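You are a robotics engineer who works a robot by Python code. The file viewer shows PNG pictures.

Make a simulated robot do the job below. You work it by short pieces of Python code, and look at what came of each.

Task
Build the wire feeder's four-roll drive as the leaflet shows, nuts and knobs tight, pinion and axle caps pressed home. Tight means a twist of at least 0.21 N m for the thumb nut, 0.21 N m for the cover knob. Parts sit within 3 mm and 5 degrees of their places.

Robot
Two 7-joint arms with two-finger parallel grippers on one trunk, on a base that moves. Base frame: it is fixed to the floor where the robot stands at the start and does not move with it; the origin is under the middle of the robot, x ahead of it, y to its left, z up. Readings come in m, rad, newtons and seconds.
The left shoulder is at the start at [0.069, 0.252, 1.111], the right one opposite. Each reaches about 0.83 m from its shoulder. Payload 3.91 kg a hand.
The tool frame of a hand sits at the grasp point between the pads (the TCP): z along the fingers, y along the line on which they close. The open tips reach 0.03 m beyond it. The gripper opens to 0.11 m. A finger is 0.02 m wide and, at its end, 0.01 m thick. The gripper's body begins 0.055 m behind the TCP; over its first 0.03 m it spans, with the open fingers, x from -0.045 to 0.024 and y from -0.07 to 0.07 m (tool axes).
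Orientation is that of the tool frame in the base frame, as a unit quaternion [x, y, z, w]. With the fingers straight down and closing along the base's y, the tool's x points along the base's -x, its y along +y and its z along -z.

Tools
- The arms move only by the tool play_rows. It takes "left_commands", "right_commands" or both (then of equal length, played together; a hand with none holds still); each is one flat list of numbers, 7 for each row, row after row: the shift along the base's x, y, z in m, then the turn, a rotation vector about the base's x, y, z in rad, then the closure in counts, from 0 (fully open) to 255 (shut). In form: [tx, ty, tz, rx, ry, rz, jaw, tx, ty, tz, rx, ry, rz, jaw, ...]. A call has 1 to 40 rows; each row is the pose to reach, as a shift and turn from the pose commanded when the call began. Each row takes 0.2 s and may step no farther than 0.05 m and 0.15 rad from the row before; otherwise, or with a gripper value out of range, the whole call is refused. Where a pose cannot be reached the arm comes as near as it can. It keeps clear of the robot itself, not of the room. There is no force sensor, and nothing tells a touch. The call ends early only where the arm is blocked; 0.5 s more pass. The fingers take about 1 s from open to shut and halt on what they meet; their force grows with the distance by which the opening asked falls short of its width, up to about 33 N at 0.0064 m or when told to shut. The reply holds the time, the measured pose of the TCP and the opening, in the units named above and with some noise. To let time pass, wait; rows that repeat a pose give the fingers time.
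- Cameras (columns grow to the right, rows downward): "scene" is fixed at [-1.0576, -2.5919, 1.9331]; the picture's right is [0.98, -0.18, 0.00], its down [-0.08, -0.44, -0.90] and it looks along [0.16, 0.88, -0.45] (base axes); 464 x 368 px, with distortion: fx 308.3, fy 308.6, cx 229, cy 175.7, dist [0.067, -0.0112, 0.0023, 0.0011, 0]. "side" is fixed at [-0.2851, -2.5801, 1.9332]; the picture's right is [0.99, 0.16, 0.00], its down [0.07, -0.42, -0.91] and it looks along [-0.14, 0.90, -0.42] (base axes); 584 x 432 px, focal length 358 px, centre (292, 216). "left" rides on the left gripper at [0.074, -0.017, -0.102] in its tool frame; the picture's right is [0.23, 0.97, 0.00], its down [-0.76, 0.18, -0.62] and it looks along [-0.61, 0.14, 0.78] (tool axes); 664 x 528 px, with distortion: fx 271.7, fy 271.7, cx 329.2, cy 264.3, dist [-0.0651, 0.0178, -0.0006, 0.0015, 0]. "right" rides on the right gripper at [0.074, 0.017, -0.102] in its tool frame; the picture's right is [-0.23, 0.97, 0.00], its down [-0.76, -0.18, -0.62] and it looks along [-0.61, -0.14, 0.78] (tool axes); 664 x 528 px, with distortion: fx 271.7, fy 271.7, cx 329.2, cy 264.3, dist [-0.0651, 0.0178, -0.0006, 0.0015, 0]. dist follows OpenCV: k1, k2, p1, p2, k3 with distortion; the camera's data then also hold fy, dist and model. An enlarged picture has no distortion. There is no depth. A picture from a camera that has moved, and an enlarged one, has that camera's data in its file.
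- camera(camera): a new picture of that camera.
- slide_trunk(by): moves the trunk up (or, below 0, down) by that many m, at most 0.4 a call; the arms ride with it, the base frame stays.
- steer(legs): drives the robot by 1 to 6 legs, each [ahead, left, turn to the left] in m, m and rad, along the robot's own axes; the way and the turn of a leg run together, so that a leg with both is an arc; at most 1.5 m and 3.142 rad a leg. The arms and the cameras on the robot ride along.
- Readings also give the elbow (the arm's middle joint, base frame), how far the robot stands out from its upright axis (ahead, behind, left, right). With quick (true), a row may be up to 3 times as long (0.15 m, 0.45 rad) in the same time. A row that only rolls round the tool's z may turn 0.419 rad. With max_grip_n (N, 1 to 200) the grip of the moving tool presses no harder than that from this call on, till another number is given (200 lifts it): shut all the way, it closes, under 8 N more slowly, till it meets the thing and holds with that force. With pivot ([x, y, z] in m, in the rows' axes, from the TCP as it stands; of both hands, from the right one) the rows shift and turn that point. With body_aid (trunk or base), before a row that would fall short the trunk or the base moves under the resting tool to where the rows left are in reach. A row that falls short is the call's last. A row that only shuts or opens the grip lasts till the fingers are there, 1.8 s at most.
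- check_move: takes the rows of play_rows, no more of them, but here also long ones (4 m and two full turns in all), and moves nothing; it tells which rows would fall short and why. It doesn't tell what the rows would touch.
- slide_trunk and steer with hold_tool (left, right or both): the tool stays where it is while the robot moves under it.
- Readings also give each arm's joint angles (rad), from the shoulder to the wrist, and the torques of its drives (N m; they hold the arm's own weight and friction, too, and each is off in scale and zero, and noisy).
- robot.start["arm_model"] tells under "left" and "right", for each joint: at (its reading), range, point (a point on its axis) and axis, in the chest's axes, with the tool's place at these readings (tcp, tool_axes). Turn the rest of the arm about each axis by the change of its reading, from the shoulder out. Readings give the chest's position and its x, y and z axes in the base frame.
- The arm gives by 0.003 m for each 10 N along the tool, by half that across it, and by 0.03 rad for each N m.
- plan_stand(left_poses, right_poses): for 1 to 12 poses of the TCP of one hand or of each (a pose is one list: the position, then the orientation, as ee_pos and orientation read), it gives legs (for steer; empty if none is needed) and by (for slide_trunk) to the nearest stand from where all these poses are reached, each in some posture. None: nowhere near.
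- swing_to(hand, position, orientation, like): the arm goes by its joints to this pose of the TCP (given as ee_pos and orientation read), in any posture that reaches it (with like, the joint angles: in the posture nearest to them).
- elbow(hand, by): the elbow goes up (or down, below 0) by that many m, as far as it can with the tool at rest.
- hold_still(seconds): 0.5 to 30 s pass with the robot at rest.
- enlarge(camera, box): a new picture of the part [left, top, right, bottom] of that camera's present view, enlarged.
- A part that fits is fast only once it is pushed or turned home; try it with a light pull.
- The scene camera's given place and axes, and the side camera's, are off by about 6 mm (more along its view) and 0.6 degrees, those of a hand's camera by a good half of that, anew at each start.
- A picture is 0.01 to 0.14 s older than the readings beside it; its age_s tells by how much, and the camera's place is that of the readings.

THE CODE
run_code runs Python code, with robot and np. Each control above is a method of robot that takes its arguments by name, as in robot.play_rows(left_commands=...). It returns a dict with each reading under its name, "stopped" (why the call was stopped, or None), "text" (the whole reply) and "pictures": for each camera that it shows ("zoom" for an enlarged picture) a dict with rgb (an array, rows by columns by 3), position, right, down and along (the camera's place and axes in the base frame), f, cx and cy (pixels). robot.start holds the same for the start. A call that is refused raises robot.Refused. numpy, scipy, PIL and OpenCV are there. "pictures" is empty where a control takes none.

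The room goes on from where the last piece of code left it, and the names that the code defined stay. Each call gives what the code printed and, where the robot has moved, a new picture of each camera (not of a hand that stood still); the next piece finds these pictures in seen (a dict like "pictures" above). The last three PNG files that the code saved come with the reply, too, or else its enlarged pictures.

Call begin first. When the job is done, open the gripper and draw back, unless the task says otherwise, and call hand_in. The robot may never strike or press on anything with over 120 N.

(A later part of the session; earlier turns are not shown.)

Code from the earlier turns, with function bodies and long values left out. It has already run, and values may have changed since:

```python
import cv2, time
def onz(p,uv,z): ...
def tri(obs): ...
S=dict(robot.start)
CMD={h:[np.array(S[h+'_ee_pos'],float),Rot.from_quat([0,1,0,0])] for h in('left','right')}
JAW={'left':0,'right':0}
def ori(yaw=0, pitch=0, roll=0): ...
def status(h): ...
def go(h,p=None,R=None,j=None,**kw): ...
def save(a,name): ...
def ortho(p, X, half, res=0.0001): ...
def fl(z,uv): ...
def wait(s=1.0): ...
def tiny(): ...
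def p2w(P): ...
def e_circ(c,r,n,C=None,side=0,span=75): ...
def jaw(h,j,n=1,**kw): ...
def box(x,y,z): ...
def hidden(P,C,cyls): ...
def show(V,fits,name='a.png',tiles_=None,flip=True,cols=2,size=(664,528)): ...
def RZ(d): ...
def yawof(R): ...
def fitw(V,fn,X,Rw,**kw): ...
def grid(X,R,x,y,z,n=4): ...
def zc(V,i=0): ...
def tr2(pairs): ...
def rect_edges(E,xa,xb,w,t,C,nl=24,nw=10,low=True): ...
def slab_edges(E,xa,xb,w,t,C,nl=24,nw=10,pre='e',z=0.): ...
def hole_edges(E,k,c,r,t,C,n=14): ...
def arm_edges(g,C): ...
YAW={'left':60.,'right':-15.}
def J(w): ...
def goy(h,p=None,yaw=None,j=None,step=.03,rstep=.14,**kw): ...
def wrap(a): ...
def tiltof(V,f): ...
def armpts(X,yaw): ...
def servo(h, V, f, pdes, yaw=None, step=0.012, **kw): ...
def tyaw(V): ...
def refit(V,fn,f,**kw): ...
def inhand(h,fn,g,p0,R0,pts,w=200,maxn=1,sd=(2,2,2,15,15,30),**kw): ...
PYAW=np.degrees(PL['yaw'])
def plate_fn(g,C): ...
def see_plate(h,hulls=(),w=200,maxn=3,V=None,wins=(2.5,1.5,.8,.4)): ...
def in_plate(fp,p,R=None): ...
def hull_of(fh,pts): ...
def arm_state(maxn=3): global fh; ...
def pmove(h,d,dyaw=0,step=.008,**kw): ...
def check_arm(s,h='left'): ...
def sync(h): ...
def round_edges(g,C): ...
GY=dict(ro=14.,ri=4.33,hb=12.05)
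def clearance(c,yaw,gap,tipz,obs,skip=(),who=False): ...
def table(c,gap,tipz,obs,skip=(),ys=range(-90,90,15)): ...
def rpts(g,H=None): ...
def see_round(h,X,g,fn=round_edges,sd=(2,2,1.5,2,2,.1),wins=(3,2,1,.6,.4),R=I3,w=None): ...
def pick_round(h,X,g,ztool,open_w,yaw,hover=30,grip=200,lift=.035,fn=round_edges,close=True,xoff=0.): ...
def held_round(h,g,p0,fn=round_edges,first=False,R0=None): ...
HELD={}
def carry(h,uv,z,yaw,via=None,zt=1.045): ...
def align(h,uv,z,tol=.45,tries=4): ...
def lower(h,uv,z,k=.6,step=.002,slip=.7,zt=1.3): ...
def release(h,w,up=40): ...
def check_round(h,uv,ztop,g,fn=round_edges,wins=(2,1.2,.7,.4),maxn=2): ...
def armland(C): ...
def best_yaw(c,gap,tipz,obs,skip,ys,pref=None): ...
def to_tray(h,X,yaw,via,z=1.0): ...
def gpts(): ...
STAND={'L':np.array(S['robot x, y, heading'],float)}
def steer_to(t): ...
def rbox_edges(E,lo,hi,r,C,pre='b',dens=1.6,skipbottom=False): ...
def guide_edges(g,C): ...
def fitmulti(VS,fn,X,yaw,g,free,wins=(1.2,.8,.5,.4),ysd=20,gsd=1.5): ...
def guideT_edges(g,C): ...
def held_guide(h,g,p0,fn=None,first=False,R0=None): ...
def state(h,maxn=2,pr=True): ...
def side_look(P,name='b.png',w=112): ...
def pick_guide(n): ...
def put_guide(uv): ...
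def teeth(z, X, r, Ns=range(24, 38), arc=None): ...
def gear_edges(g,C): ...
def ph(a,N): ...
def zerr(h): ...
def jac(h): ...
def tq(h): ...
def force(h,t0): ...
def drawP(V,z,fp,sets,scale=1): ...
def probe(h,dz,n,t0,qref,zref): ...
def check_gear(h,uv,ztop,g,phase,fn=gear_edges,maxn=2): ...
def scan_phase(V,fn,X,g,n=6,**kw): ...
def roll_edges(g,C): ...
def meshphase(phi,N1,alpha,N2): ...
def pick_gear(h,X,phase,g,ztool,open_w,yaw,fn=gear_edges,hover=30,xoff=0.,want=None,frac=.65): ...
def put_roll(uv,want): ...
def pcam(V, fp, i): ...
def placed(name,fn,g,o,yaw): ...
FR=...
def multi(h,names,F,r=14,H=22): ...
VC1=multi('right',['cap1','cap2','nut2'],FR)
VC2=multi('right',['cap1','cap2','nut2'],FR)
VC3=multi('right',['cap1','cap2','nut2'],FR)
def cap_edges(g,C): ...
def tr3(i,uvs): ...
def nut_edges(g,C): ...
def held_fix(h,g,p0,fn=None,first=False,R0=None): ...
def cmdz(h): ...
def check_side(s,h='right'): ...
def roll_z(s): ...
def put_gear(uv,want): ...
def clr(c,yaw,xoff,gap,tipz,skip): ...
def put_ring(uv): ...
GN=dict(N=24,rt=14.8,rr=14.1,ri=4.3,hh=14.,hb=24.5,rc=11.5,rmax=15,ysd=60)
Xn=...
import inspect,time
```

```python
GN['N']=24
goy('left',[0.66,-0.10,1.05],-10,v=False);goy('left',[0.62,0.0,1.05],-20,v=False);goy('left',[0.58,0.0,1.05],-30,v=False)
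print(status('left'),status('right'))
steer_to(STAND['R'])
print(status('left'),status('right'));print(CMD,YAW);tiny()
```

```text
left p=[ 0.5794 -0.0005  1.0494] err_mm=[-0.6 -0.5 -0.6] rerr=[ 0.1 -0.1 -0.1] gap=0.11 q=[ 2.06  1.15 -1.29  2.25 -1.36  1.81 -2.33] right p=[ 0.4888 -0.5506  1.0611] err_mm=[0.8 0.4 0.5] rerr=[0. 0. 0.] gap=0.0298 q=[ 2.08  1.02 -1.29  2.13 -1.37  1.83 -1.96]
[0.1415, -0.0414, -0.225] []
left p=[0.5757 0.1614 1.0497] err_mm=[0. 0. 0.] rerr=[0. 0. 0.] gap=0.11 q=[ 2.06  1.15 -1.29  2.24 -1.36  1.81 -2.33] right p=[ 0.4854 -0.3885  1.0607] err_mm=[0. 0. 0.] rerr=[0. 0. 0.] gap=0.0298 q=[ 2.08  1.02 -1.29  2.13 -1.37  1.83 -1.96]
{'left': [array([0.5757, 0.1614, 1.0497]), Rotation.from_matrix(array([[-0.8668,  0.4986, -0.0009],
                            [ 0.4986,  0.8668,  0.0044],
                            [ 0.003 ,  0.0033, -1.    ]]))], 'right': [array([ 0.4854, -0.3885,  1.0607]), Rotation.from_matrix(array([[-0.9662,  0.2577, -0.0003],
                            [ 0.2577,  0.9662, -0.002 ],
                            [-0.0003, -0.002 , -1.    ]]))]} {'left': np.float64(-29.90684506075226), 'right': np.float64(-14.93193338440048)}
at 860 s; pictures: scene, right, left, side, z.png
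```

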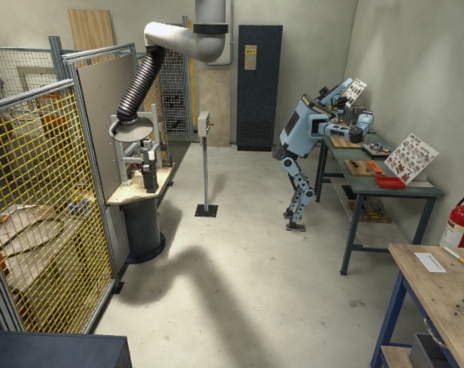

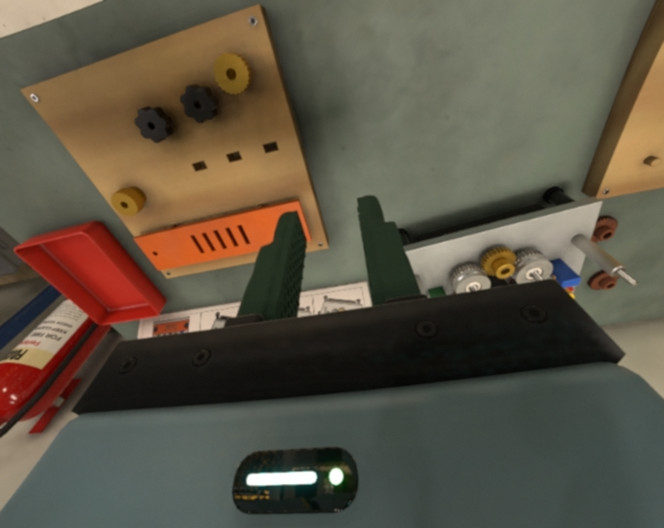

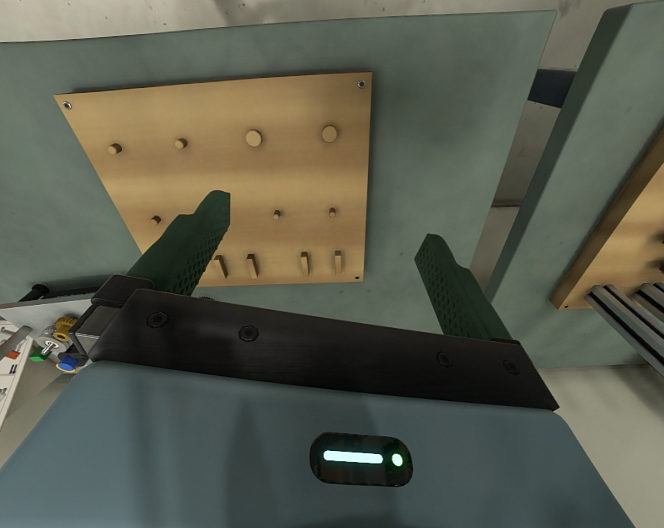

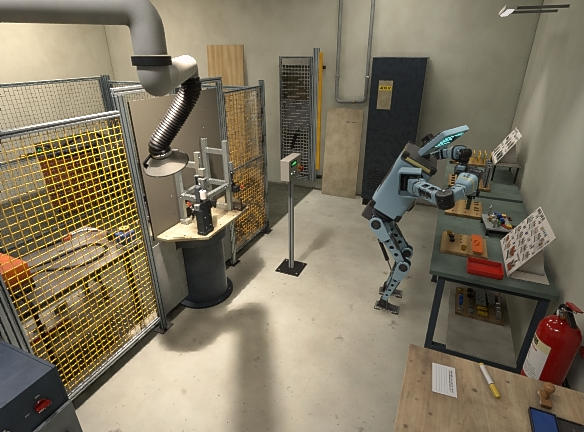

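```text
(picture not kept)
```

```python
FR['nut1']=np.array([.39,-.436,.8884]);print(FR)
jaw('right',0,v=False)
goy('right',[0.455,-0.46,1.0],-15,v=False);wait(.8);sync('right')
VN1=multi('right',['nut1','knob1','knob2','nut2'],FR,r=19,H=25)
f=scan_phase(VN1,nut_edges,FR['nut1'],GN);print(f['X'],f['yaw'],f['n'])
show(VN1,[f])
```

```text
{'cap1': array([ 0.455 , -0.5767,  0.876 ]), 'cap2': array([ 0.3788, -0.6186,  0.8758]), 'nut2': array([ 0.4286, -0.6232,  0.8885]), 'knob2': array([ 0.3866, -0.5331,  0.886 ]), 'knob1': array([ 0.3945, -0.4818,  0.886 ]), 'nut1': array([ 0.39  , -0.436 ,  0.8884])}
[ 0.3905 -0.4361  0.8884] 9.999949053825203 (20, 29)
at 863 s; pictures: scene, right, side, a.png
```

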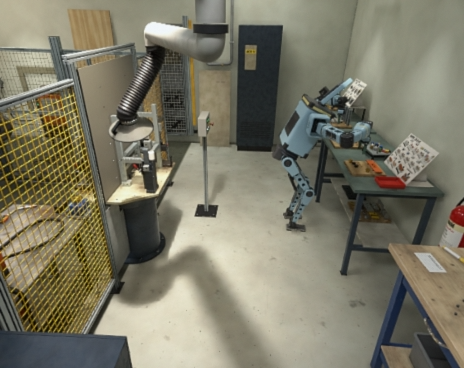

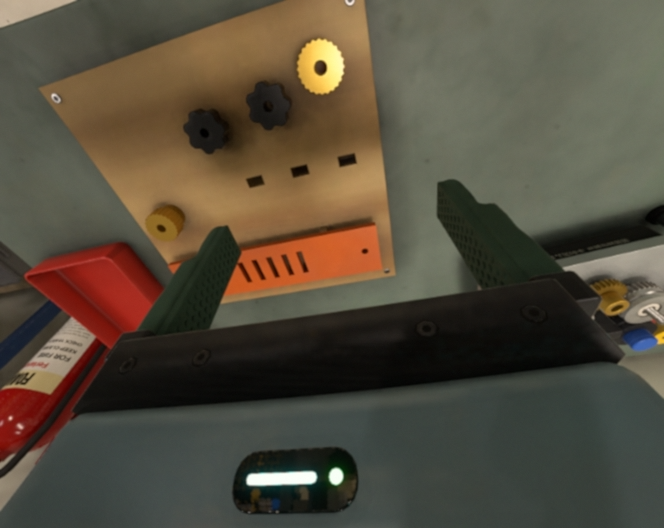

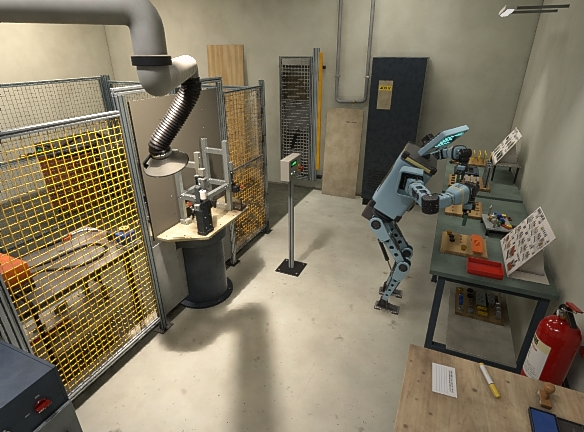

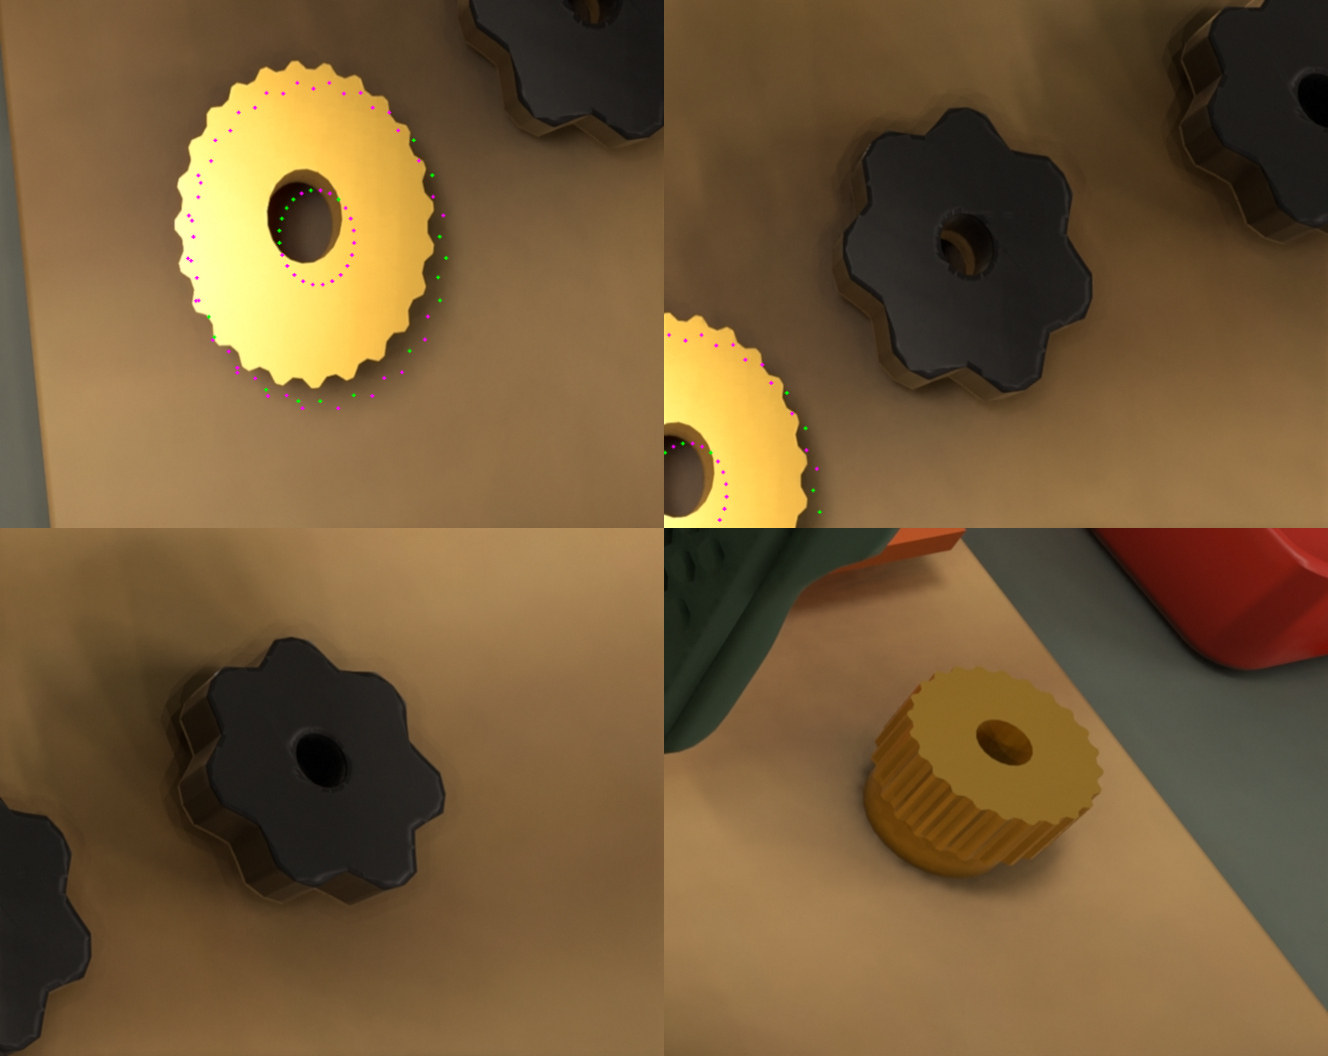

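```python
FR['nut1']=onz(zc(VN1,0),fl(VN1['z'][0],(305,216)),.8884);print(FR['nut1'])
f=scan_phase(VN1,nut_edges,FR['nut1'],GN);print(f['X'],f['yaw'],f['n']);FR['nut1']=f['X'];PN1=f['yaw']
goy('right',[0.40,-0.50,0.985],-100,v=False);wait(.8);sync('right')
VN2=multi('right',['nut1','knob1','knob2','nut2'],FR,r=19,H=25)
show(VN2,[],'a.png')
goy('right',[0.385,-0.50,0.985],-190,v=False);wait(.8);sync('right')
VN3=multi('right',['nut1','knob1','knob2','nut2'],FR,r=19,H=25)
show(VN3,[],'b.png');print(status('right'))
```

```text
[ 0.3923 -0.4361  0.8884]
[ 0.3928 -0.4357  0.8897] 5.000010737540431 (72, 72)
right p=[ 0.3846 -0.4987  0.9849] err_mm=[-0.4  1.3 -0.1] rerr=[0. 0. 0.] gap=0.11 q=[ 1.74  1.57 -1.19  2.32 -1.5   1.65  0.71]
at 870 s; pictures: scene, right, side, a.png, b.png
```

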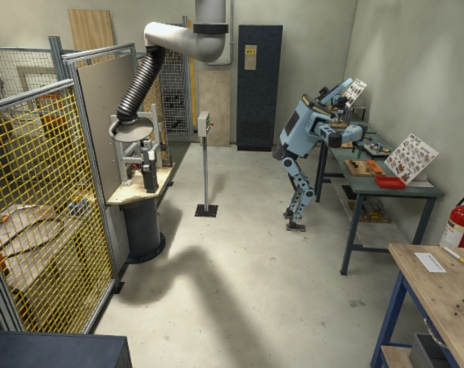

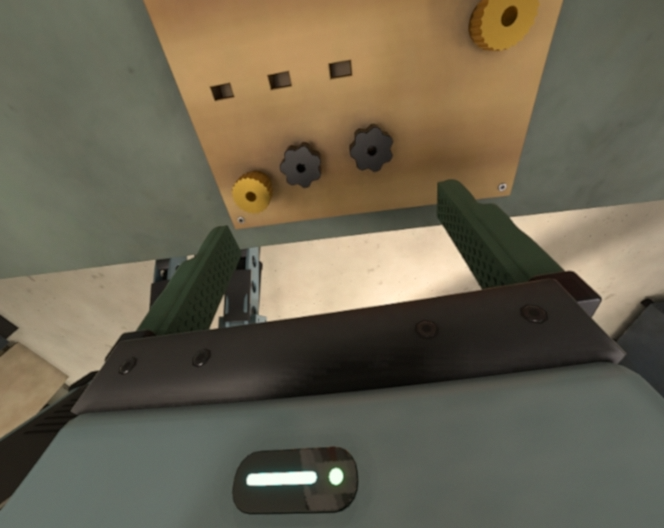

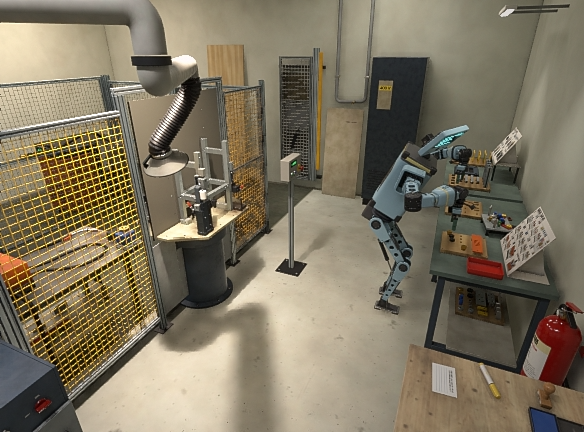

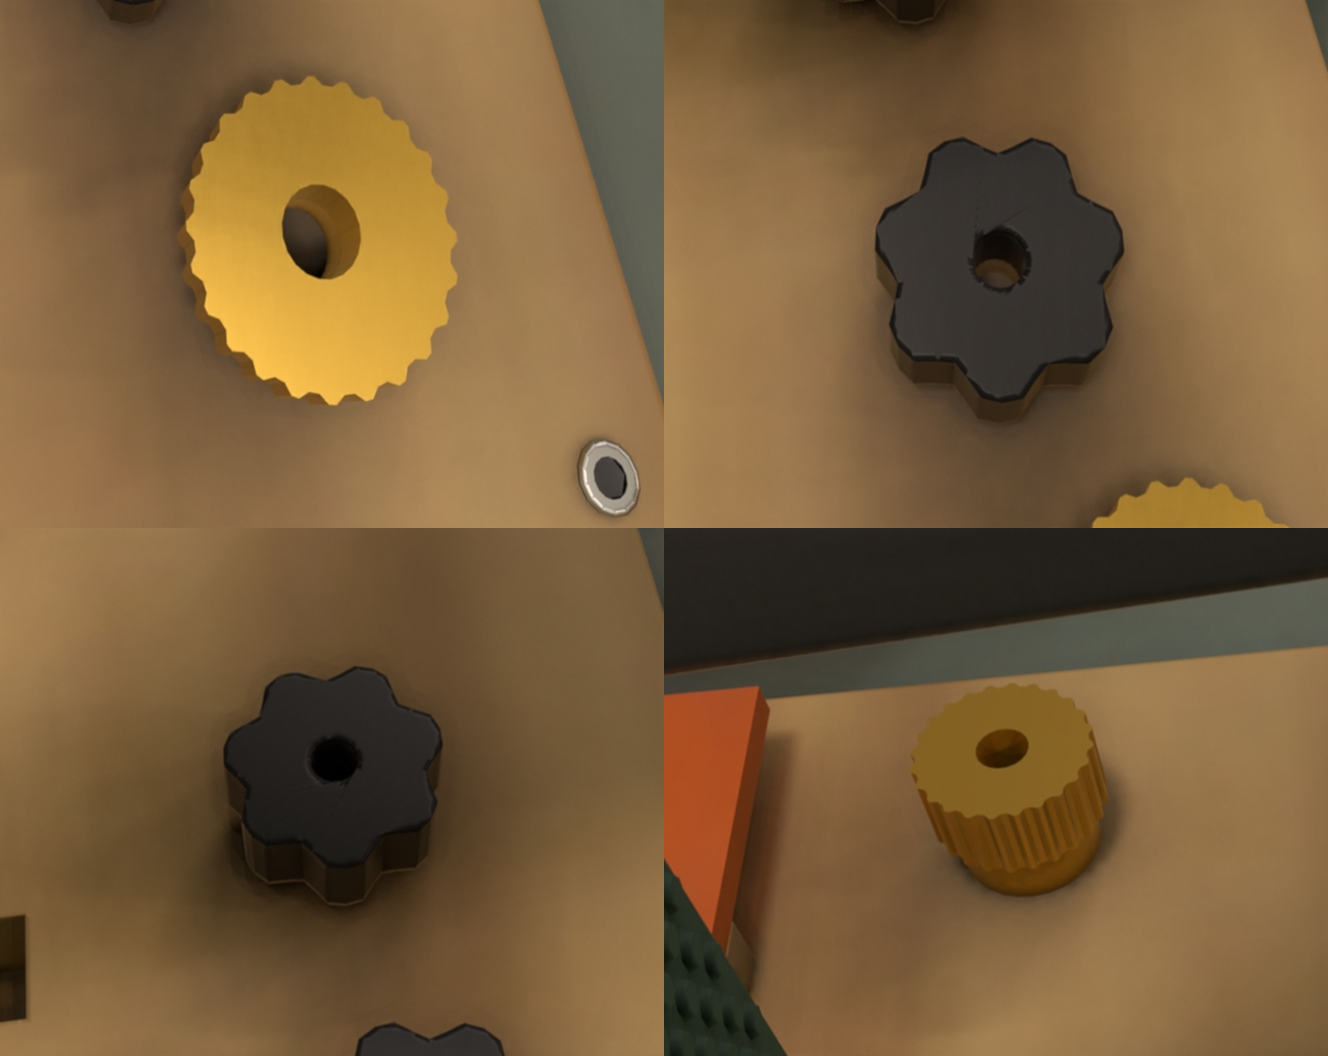

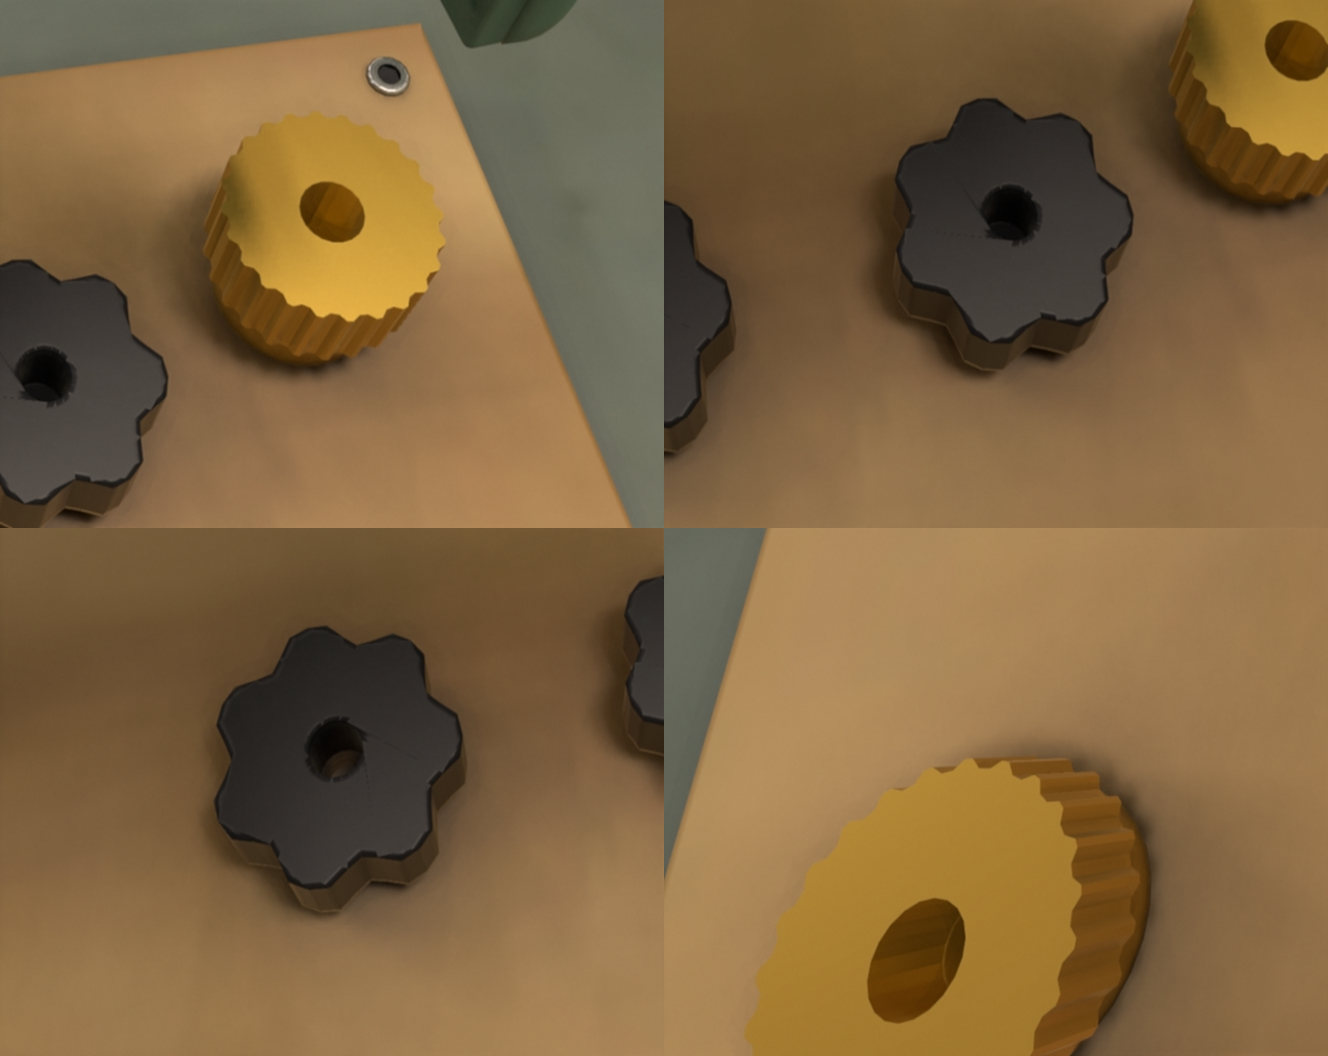

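```python
VS=[VN1,VN2,VN3]
X1,y1,g1,fs=fitmulti(VS,nut_edges,FR['nut1'],PN1,GN,['rt','rr','ri','hh'],wins=(1.5,1,.7,.5,.4))
f2=scan_phase(VN2,nut_edges,FR['nut2'],GN);print(f2['X'],f2['yaw'],f2['n'])
X2,y2,g2,fs2=fitmulti([VN1,VN2,VN3,VC1,VC2,VC3],nut_edges,f2['X'],f2['yaw'],GN,['rt','rr','ri','hh','rc','hb'],wins=(1.5,1,.7,.5,.4))
im=np.hstack([show(VN1,[fs2[0]],None,[3]),show(VN2,[fs2[1]],None,[3])]);im2=np.hstack([show(VN3,[fs[2]],None,[0]),show(VN3,[fs2[2]],None,[3])]);save(np.vstack([im,im2]),'a.png')
k1=tri([(zc(VN1,1),fl(VN1['z'][1],(967-664,245))),(zc(VN2,1),fl(VN2['z'][1],(999-664,260))),(zc(VN3,1),fl(VN3['z'][1],(1012-664,214)))])
k2=tri([(zc(VN1,2),fl(VN1['z'][2],(321,759-528))),(zc(VN2,2),fl(VN2['z'][2],(334,759-528))),(zc(VN3,2),fl(VN3['z'][2],(335,749-528)))]);print(k1,k2)
```

```text
X [ 0.3928 -0.4357  0.8913] yaw 5.0 {'rt': (14.75, 0.07), 'rr': (13.97, 0.06), 'ri': (4.23, 0.03), 'hh': (13.71, 0.3)} [(72, 75), (79, 79), (85, 90)]
[ 0.4282 -0.6222  0.8888] 10.000018832898482 (76, 90)
X [ 0.4289 -0.6228  0.8884] yaw 10.0 {'rt': (14.9, 0.05), 'rr': (14.16, 0.04), 'ri': (4.29, 0.03), 'hh': (13.98, 0.11), 'rc': (11.88, 0.16), 'hb': (24.71, 0.27)} [(84, 87), (90, 90), (69, 71), (83, 84), (87, 89), (78, 78)]
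(array([ 0.3951, -0.479 ,  0.8866]), [0.0001, 0.0005, 0.0005]) (array([ 0.3867, -0.5307,  0.8865]), [0.0003, 0.0007, 0.0004])
at 870 s; pictures: a.png
```

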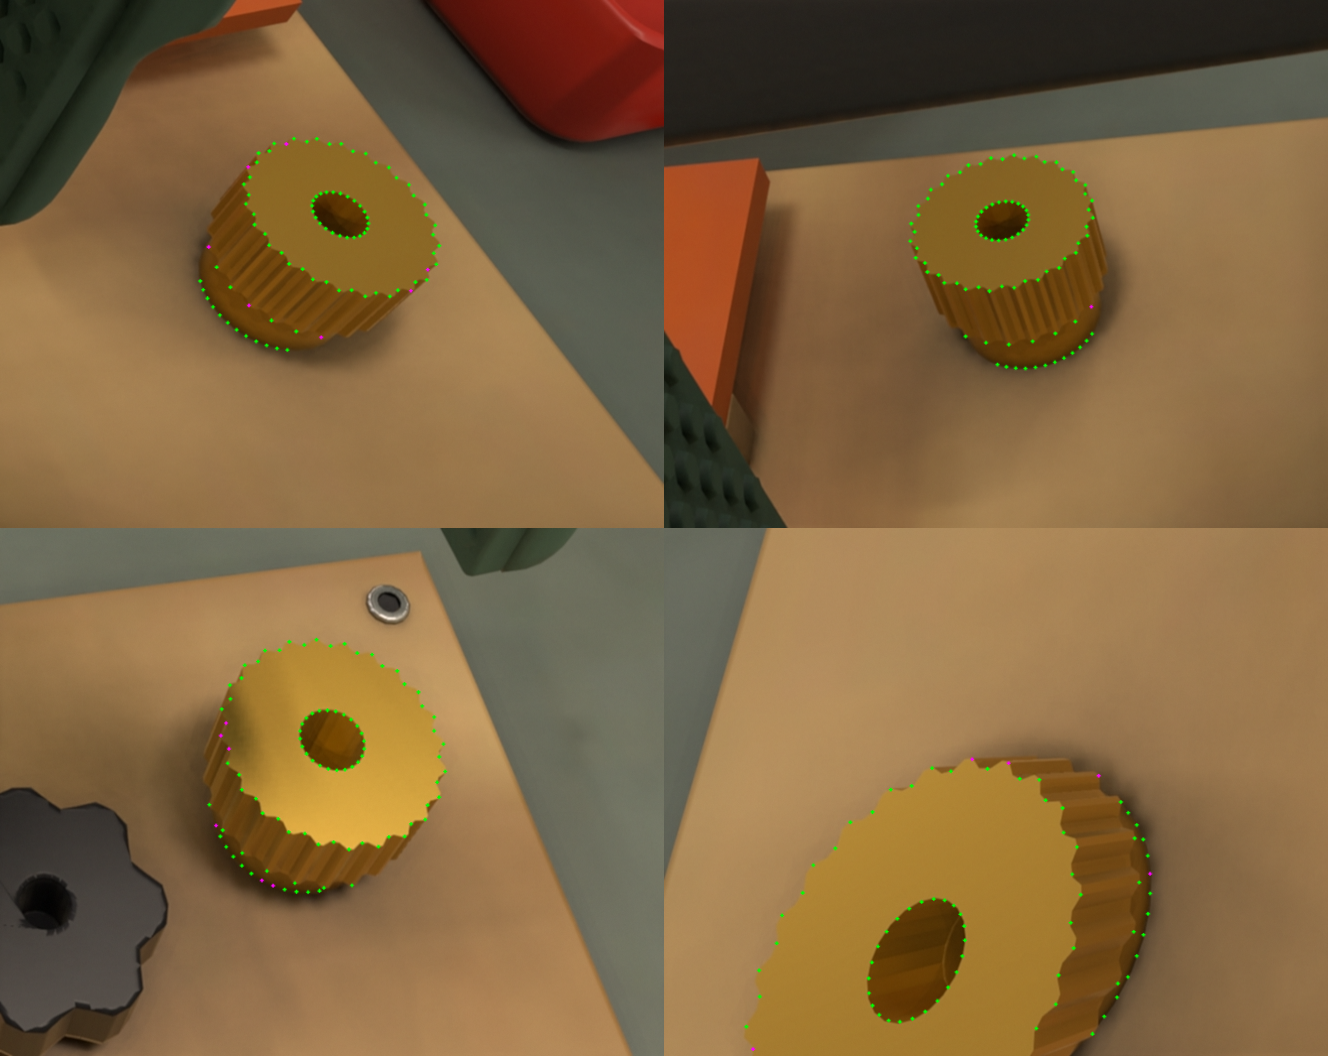

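```python
def nut_edges(g,C):
    E={'hole':e_circ([0,0,0],g['ri'],24)}
    N=int(g['N']);a=np.arange(N)*2*np.pi/N;ER=lambda a:np.c_[np.cos(a),np.sin(a),0*a];ET=lambda a:np.c_[-np.sin(a),np.cos(a),0*a]
    er,et=ER(a),ET(a);a2=a+np.pi/N
    E['tips']=(er*g['rt'],et);E['roots']=(ER(a2)*g['rr'],ET(a2))
    for s in(-1,1):
        b=a+s*g['fw']/14.5;T=ET(b)*.8-s*ER(b)*.6;E['fl%d'%s]=(ER(b)*(g['rt']+g['rr'])/2,T)
    c=(er[:,:2]@C[:2])/max(np.linalg.norm(C[:2]),1e-6);sd_=np.hypot(C[0],C[1])>g['rt']+10
    E['low']=(np.where(((c<.6)|(not sd_))[:,None],C+[0,0,1e3],er*g['rt']-[0,0,g['hh']]),et)
    P,T=e_circ([0,0,-g['hb']],g['rc'],12,C,1,45);seen_=(np.hypot(C[0],C[1])-g['rt'])/(C[2]+g['hh'])>(g['rt']-g['rc']+.8)/(g['hb']-g['hh'])
    E['foot']=(P if seen_ else P*0+C+[0,0,1e3],T);return E
GN.update(rt=14.9,rr=14.14,ri=4.29,hh=14,hb=24.8,rc=11.9,fw=.95)
X2,y2,g2,fs2=fitmulti([VN1,VN2,VN3,VC1,VC2,VC3],nut_edges,X2,y2,GN,['rt','rr','fw'],wins=(.7,.5,.4,.3))
X1,y1,g1,fs=fitmulti(VS,nut_edges,X1,y1,GN,['fw'],wins=(.7,.5,.4,.3))
FR['nut1']=X1;FR['nut2']=X2;FR['knob1']=k1[0];FR['knob2']=k2[0];PN1,PN2=y1,y2
GN['fw']=g2['fw']
goy('right',[0.39,-0.47,0.985],-100,v=False)
V,fh,R0=pick_gear('right',X1,y1,GN,19.0,48,-98,fn=nut_edges,want=7.5)
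show(V,[fh])
```

```text
X [ 0.4289 -0.623   0.8881] yaw 11.26 {'rt': (14.95, 0.03), 'rr': (14.18, 0.03), 'fw': (0.85, 0.04)} [(134, 137), (132, 135), (102, 103), (127, 129), (136, 139), (126, 126)]
X [ 0.3925 -0.4354  0.8892] yaw 5.66 {'fw': (0.85, 0.04)} [(120, 120), (127, 127), (121, 134)]
hover [ 0.3923 -0.436   0.8879] 5.82 [-0.6   1.02 50.22] (133, 134)
turn 6.3
near [ 0.3928 -0.435   0.8889] 5.77 [ 0.65  0.36 24.3 ] (127, 136)
gap 0.0278 0.0278 held [-0.15 -0.4  18.45] [-4.2 -2.8] phase in hand 7.32 (107, 108)
at 880 s; pictures: scene, right, side, a.png
```

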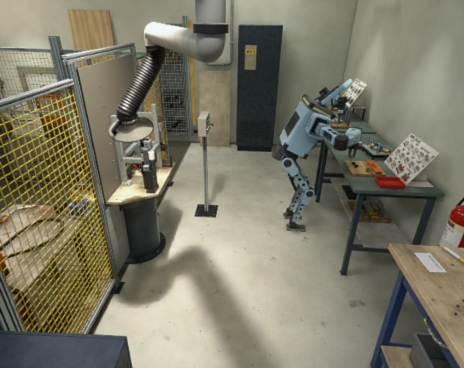

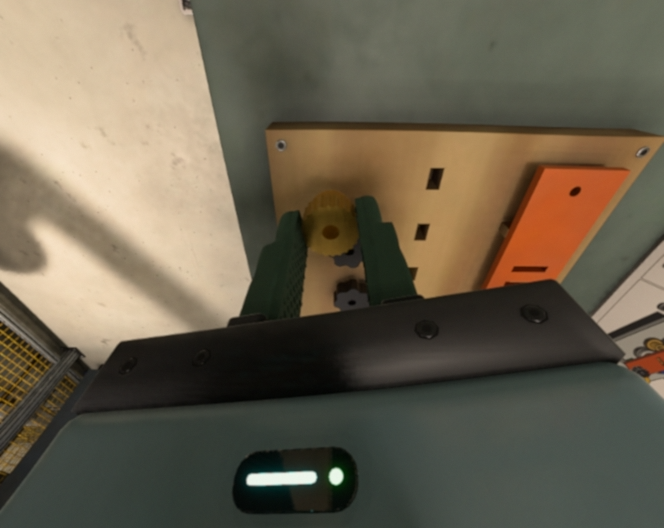

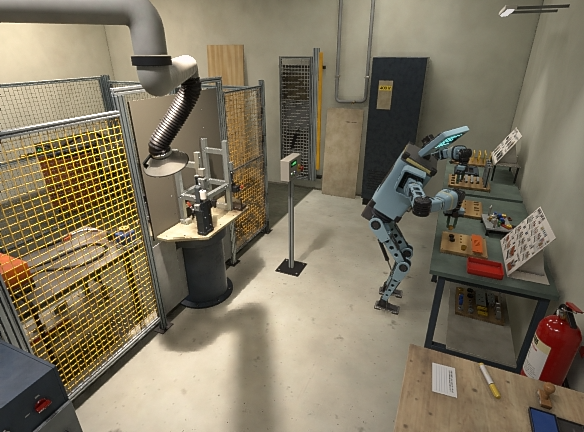

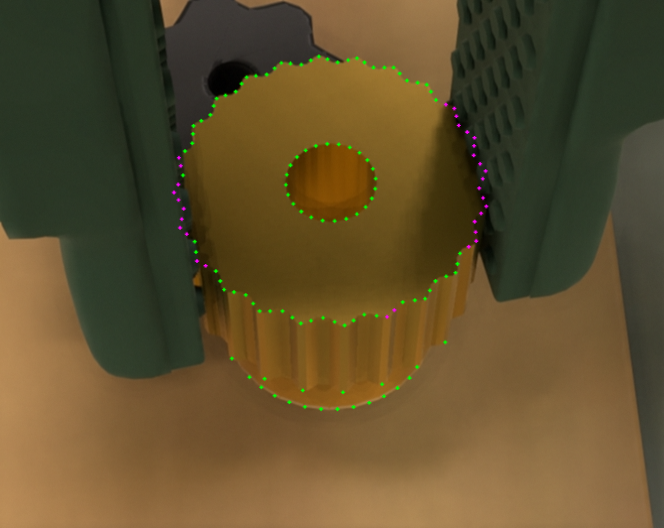

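```python
h='right';HELD[h]=dict(g=GN,f=fh,H=24.9,fn=nut_edges,R0=R0)
SL=(-19.97,34.01);SR=(-19.97,-34.01)
goy('left',[0.58,0.12,1.05],-55,v=False);go('left',[0.60,0.04,1.0],ori(-60,38),v=False)
carry(h,SL,60,25,via=(0.56,-0.36))
q=state(h,3);print(status(h))
show(HELD[h]['V'],[HELD[h]['f'],HELD[h]['fp']]);side_look(box([-35,-5],[20,48],[29,85]))
```

```text
hand [-0.48 -0.49 19.05] [4.  0.8] (109, 109) | plate (270, 302) [0.03 0.03 0.07] [ 1.6  0.9 -0.3] | bottom [-21.42  33.64  60.48] tilt [-7. -1.] yaw 131.2
right p=[ 0.702  -0.2401  1.0022] err_mm=[-1.1  0.5  0.2] rerr=[-0.1 -0.1  0.2] gap=0.0278 q=[ 2.06  0.26 -1.45  1.23 -1.59  1.7  -2.83]
at 891 s; pictures: scene, right, left, side, a.png, b.png
```

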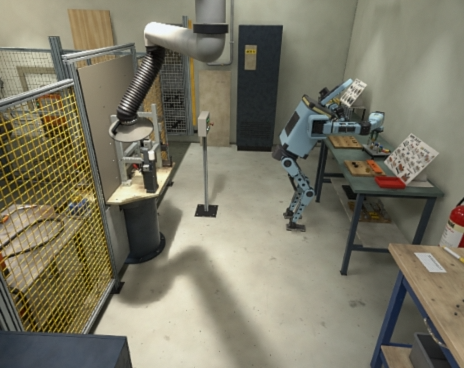

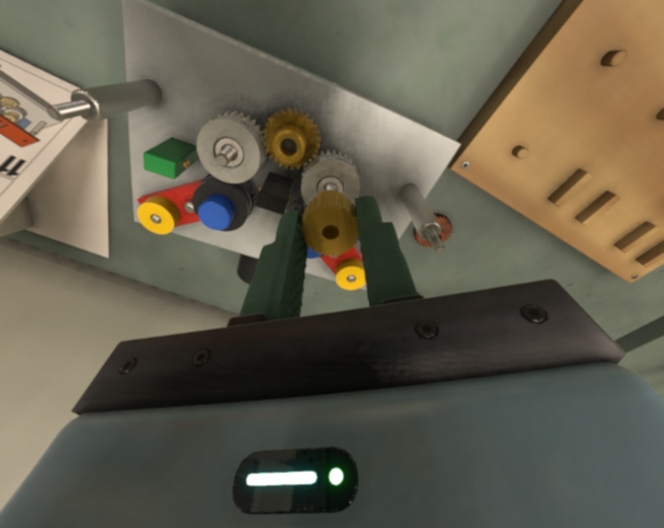

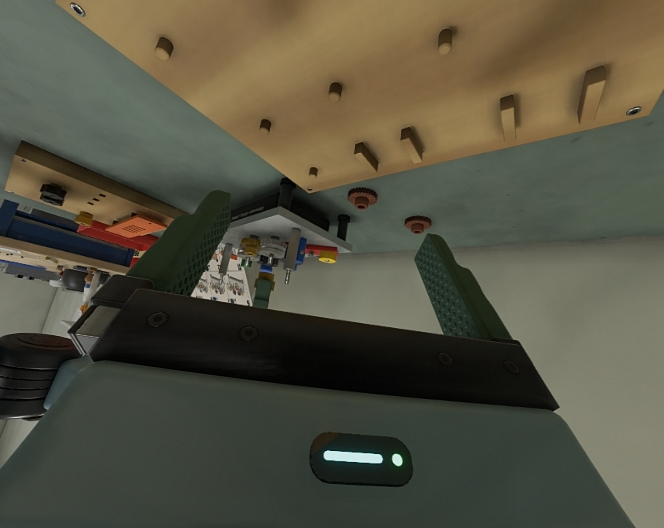

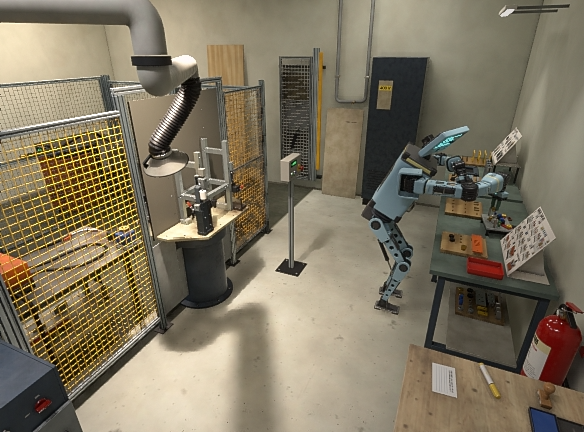

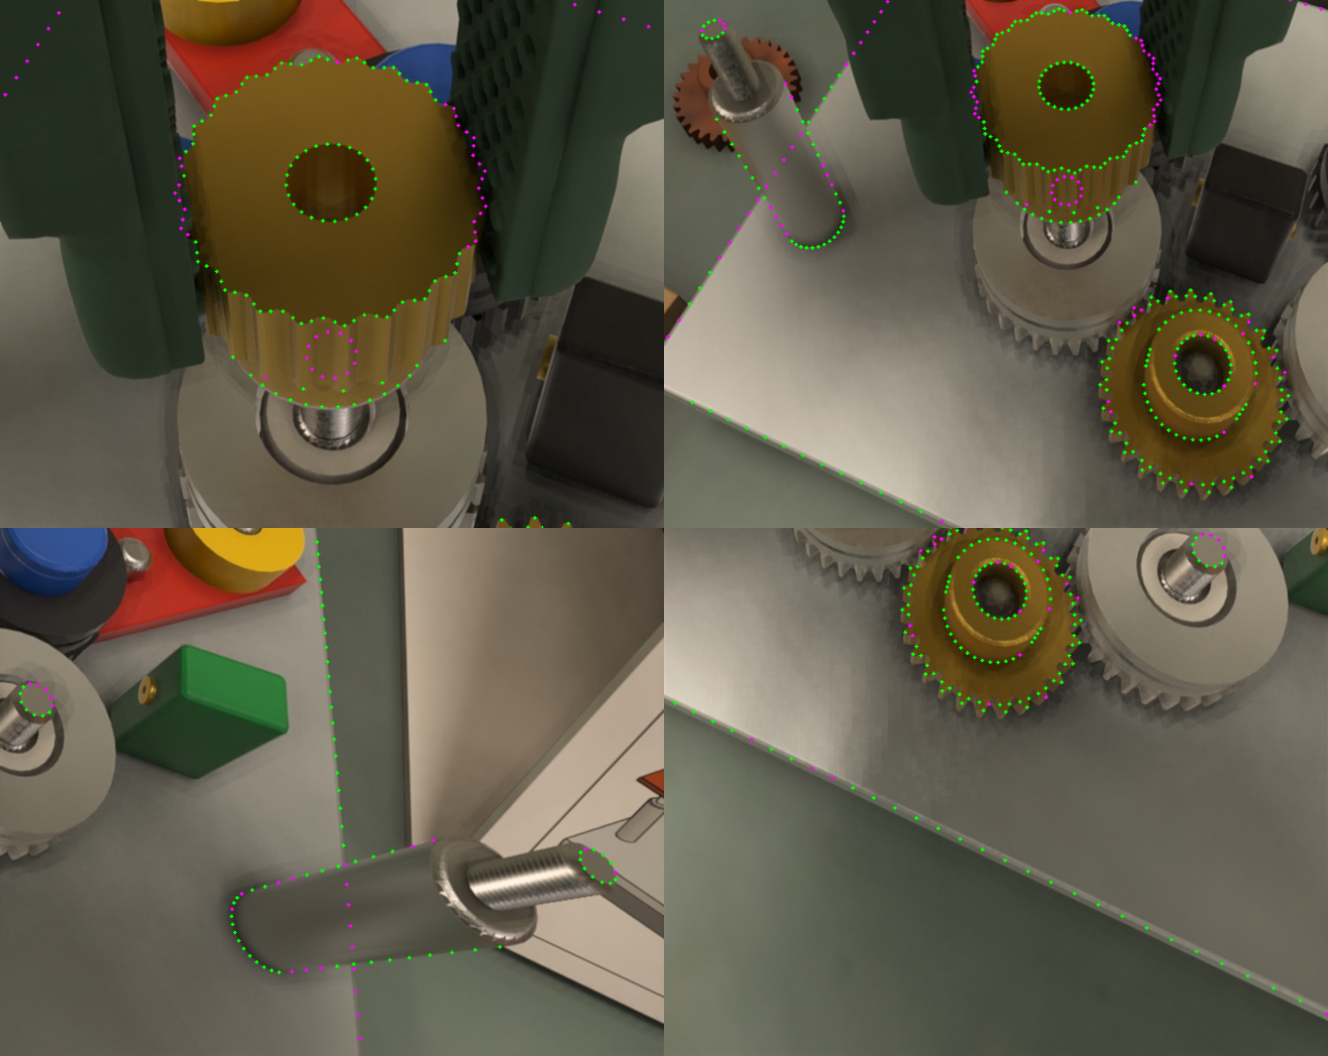

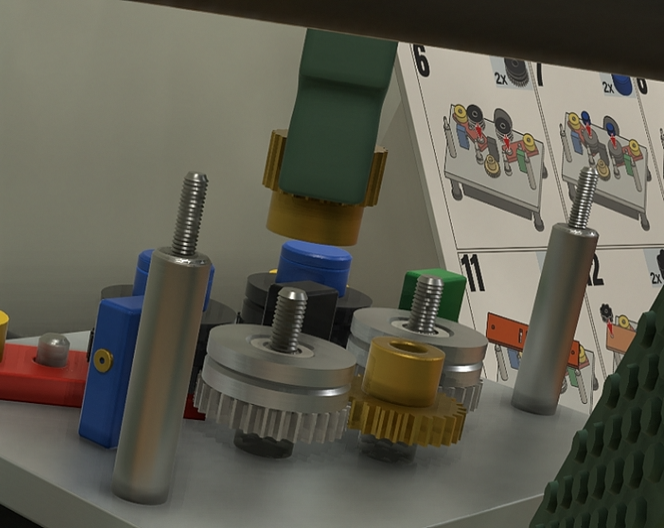

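```python
def t7(h,n=3):
    a=[]
    for i in range(n): wait(.5);a.append(tq(h))
    return np.array(a)
for i in range(3):
    goy(h,None,YAW[h]-10,v=False);a=tq(h)[6];print('CW',round(a,3),t7(h)[:,6].round(3),S['right_joint angles'][6])
for i in range(3):
    goy(h,None,YAW[h]+10,v=False);a=tq(h)[6];print('CCW',round(a,3),t7(h)[:,6].round(3),S['right_joint angles'][6])
q=state(h);print(align(h,SL,47.2,tol=.35))
show(HELD[h]['V'],[HELD[h]['f'],HELD[h]['fp']],tiles_=[0]);VL=side_look(box([-35,-5],[20,48],[35,70]))
```

```text
CW -0.01 [-0.02  0.01 -0.04] -2.655
CW 0.0 [-0.07 -0.04 -0.01] -2.478
CW 0.02 [-0.07  0.01 -0.03] -2.309
CCW -0.04 [-0.01 -0.02 -0.03] -2.477
CCW -0.02 [ 0.05 -0.03  0.01] -2.656
CCW -0.05 [ 0.02 -0.05  0.01] -2.829
hand [-0.46 -0.48 19.03] [ 2.4 -1. ] (106, 109) | plate (246, 282) [0.04 0.03 0.07] [1.9 0.3 0.2] | bottom [-20.96  33.07  59.79] tilt [-4. -0.] yaw 130.9
hand [-0.47 -0.48 19.04] [3.5 0.6] (110, 111) | plate (239, 265) [0.04 0.03 0.07] [0.9 0.8 0.7] | bottom [-19.7   34.47  53.87] tilt [-6. -0.] yaw 130.9
hand [-0.43 -0.48 18.96] [3.3 1. ] (109, 111) | plate (233, 260) [0.03 0.03 0.08] [ 1.1 -0.   0. ] | bottom [-20.1   33.51  46.54] tilt [-6.  0.] yaw 130.8
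hand [-0.36 -0.46 18.84] [0.9 0.6] (106, 111) | plate (233, 262) [0.04 0.03 0.08] [1.3 0.6 0.4] | bottom [-19.9   34.45  47.38] tilt [-3.  2.] yaw 130.8
hand [-0.43 -0.48 18.97] [3.5 1.7] (109, 112) | plate (237, 264) [0.04 0.03 0.08] [ 1.   0.9 -0.2] | bottom [-20.07  33.44  46.6 ] tilt [-6.  1.] yaw 130.8
hand [-0.34 -0.46 18.82] [0.5 0.7] (105, 111) | plate (235, 259) [0.04 0.03 0.08] [1.5 0.5 0.4] | bottom [-20.08  34.37  47.57] tilt [-4.  2.] yaw 130.8
False
at 913 s; pictures: scene, right, side, a.png, b.png
```

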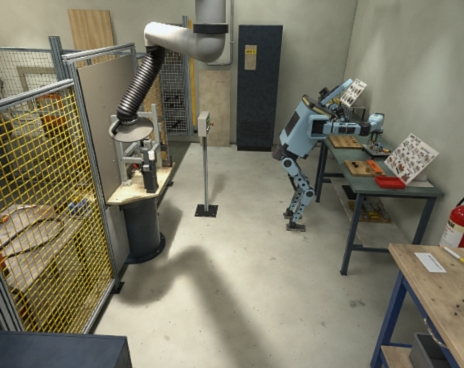

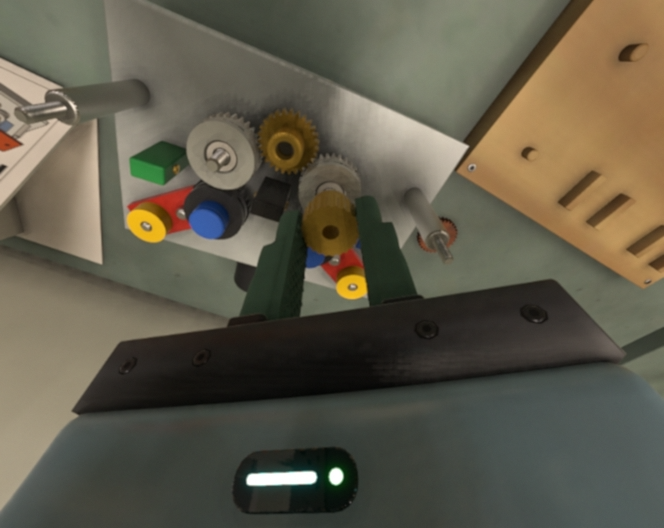

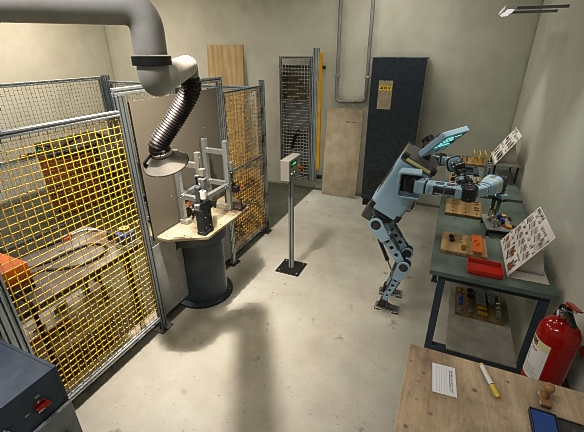

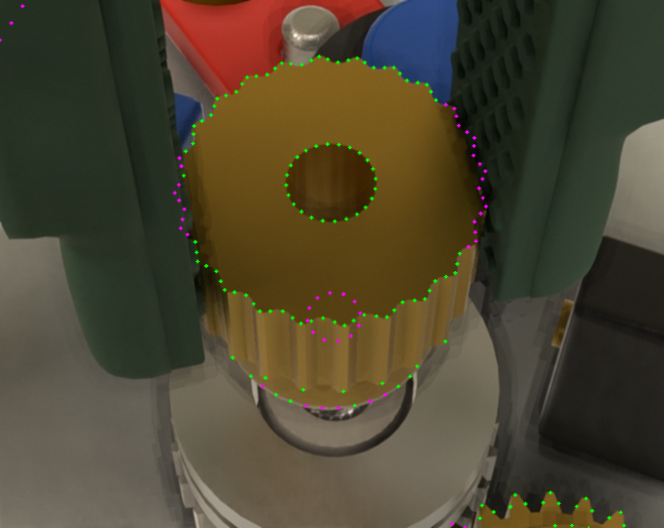

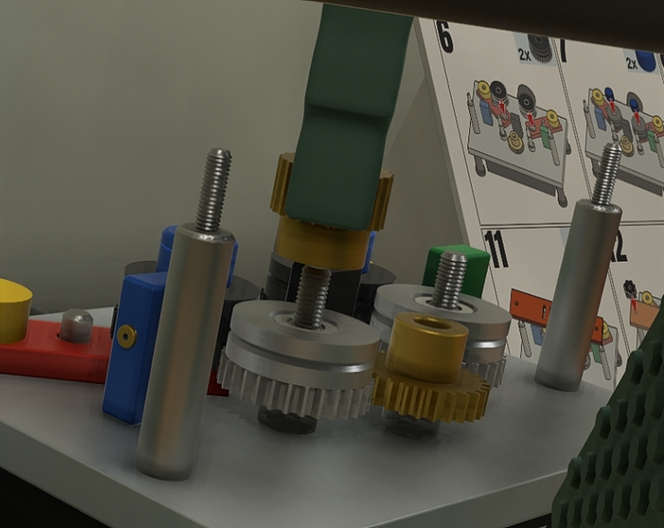

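```python
t0=t7(h).mean(0);q0=HELD[h]['q'][2];zc0=CMD[h][0][2]
pmove(h,[0.05,-.2,-2],step=.001,v=False);wait(.6);q=state(h);print(force(h,t0))
for i in range(6):
    probe(h,-2,1,t0,q0,zc0)
    lag=HELD[h]['q'][2]-(q0+(CMD[h][0][2]-zc0)*1000)
    if lag>1.3: break
show(HELD[h]['V'],[HELD[h]['f'],HELD[h]['fp']],tiles_=[0]);VL=side_look(box([-35,-5],[20,48],[35,70]))
```

```text
hand [-0.39 -0.47 18.89] [1.8 2.2] (106, 112) | plate (237, 267) [0.04 0.03 0.08] [0.6 0.3 0.2] | bottom [-19.88  34.31  46.06] tilt [-5.  2.] yaw 130.8
[ 0.  -0.   0.1]
cmd 43.6 bottom [-19.92  33.16  44.02] inhand [-0.31 -0.46 18.74] F [-0.3 -0.1  0.3]
cmd 41.6 bottom [-19.59  33.66  41.8 ] inhand [-0.39 -0.48 18.89] F [-0.1 -0.4  0.1]
cmd 39.6 bottom [-19.62  33.48  40.09] inhand [-0.28 -0.45 18.7 ] F [ 0.2 -0.  -0.1]
cmd 37.6 bottom [-20.41  33.68  38.49] inhand [-0.13 -0.42 18.46] F [-0.2  0.1 -0. ]
cmd 35.6 bottom [-20.36  33.75  36.38] inhand [-0.11 -0.4  18.42] F [-0.2  0.1 -0. ]
cmd 33.6 bottom [-20.46  33.74  33.53] inhand [-0.1  -0.42 18.63] F [1.2 0.1 1.1]
at 924 s; pictures: scene, right, side, a.png, b.png
```

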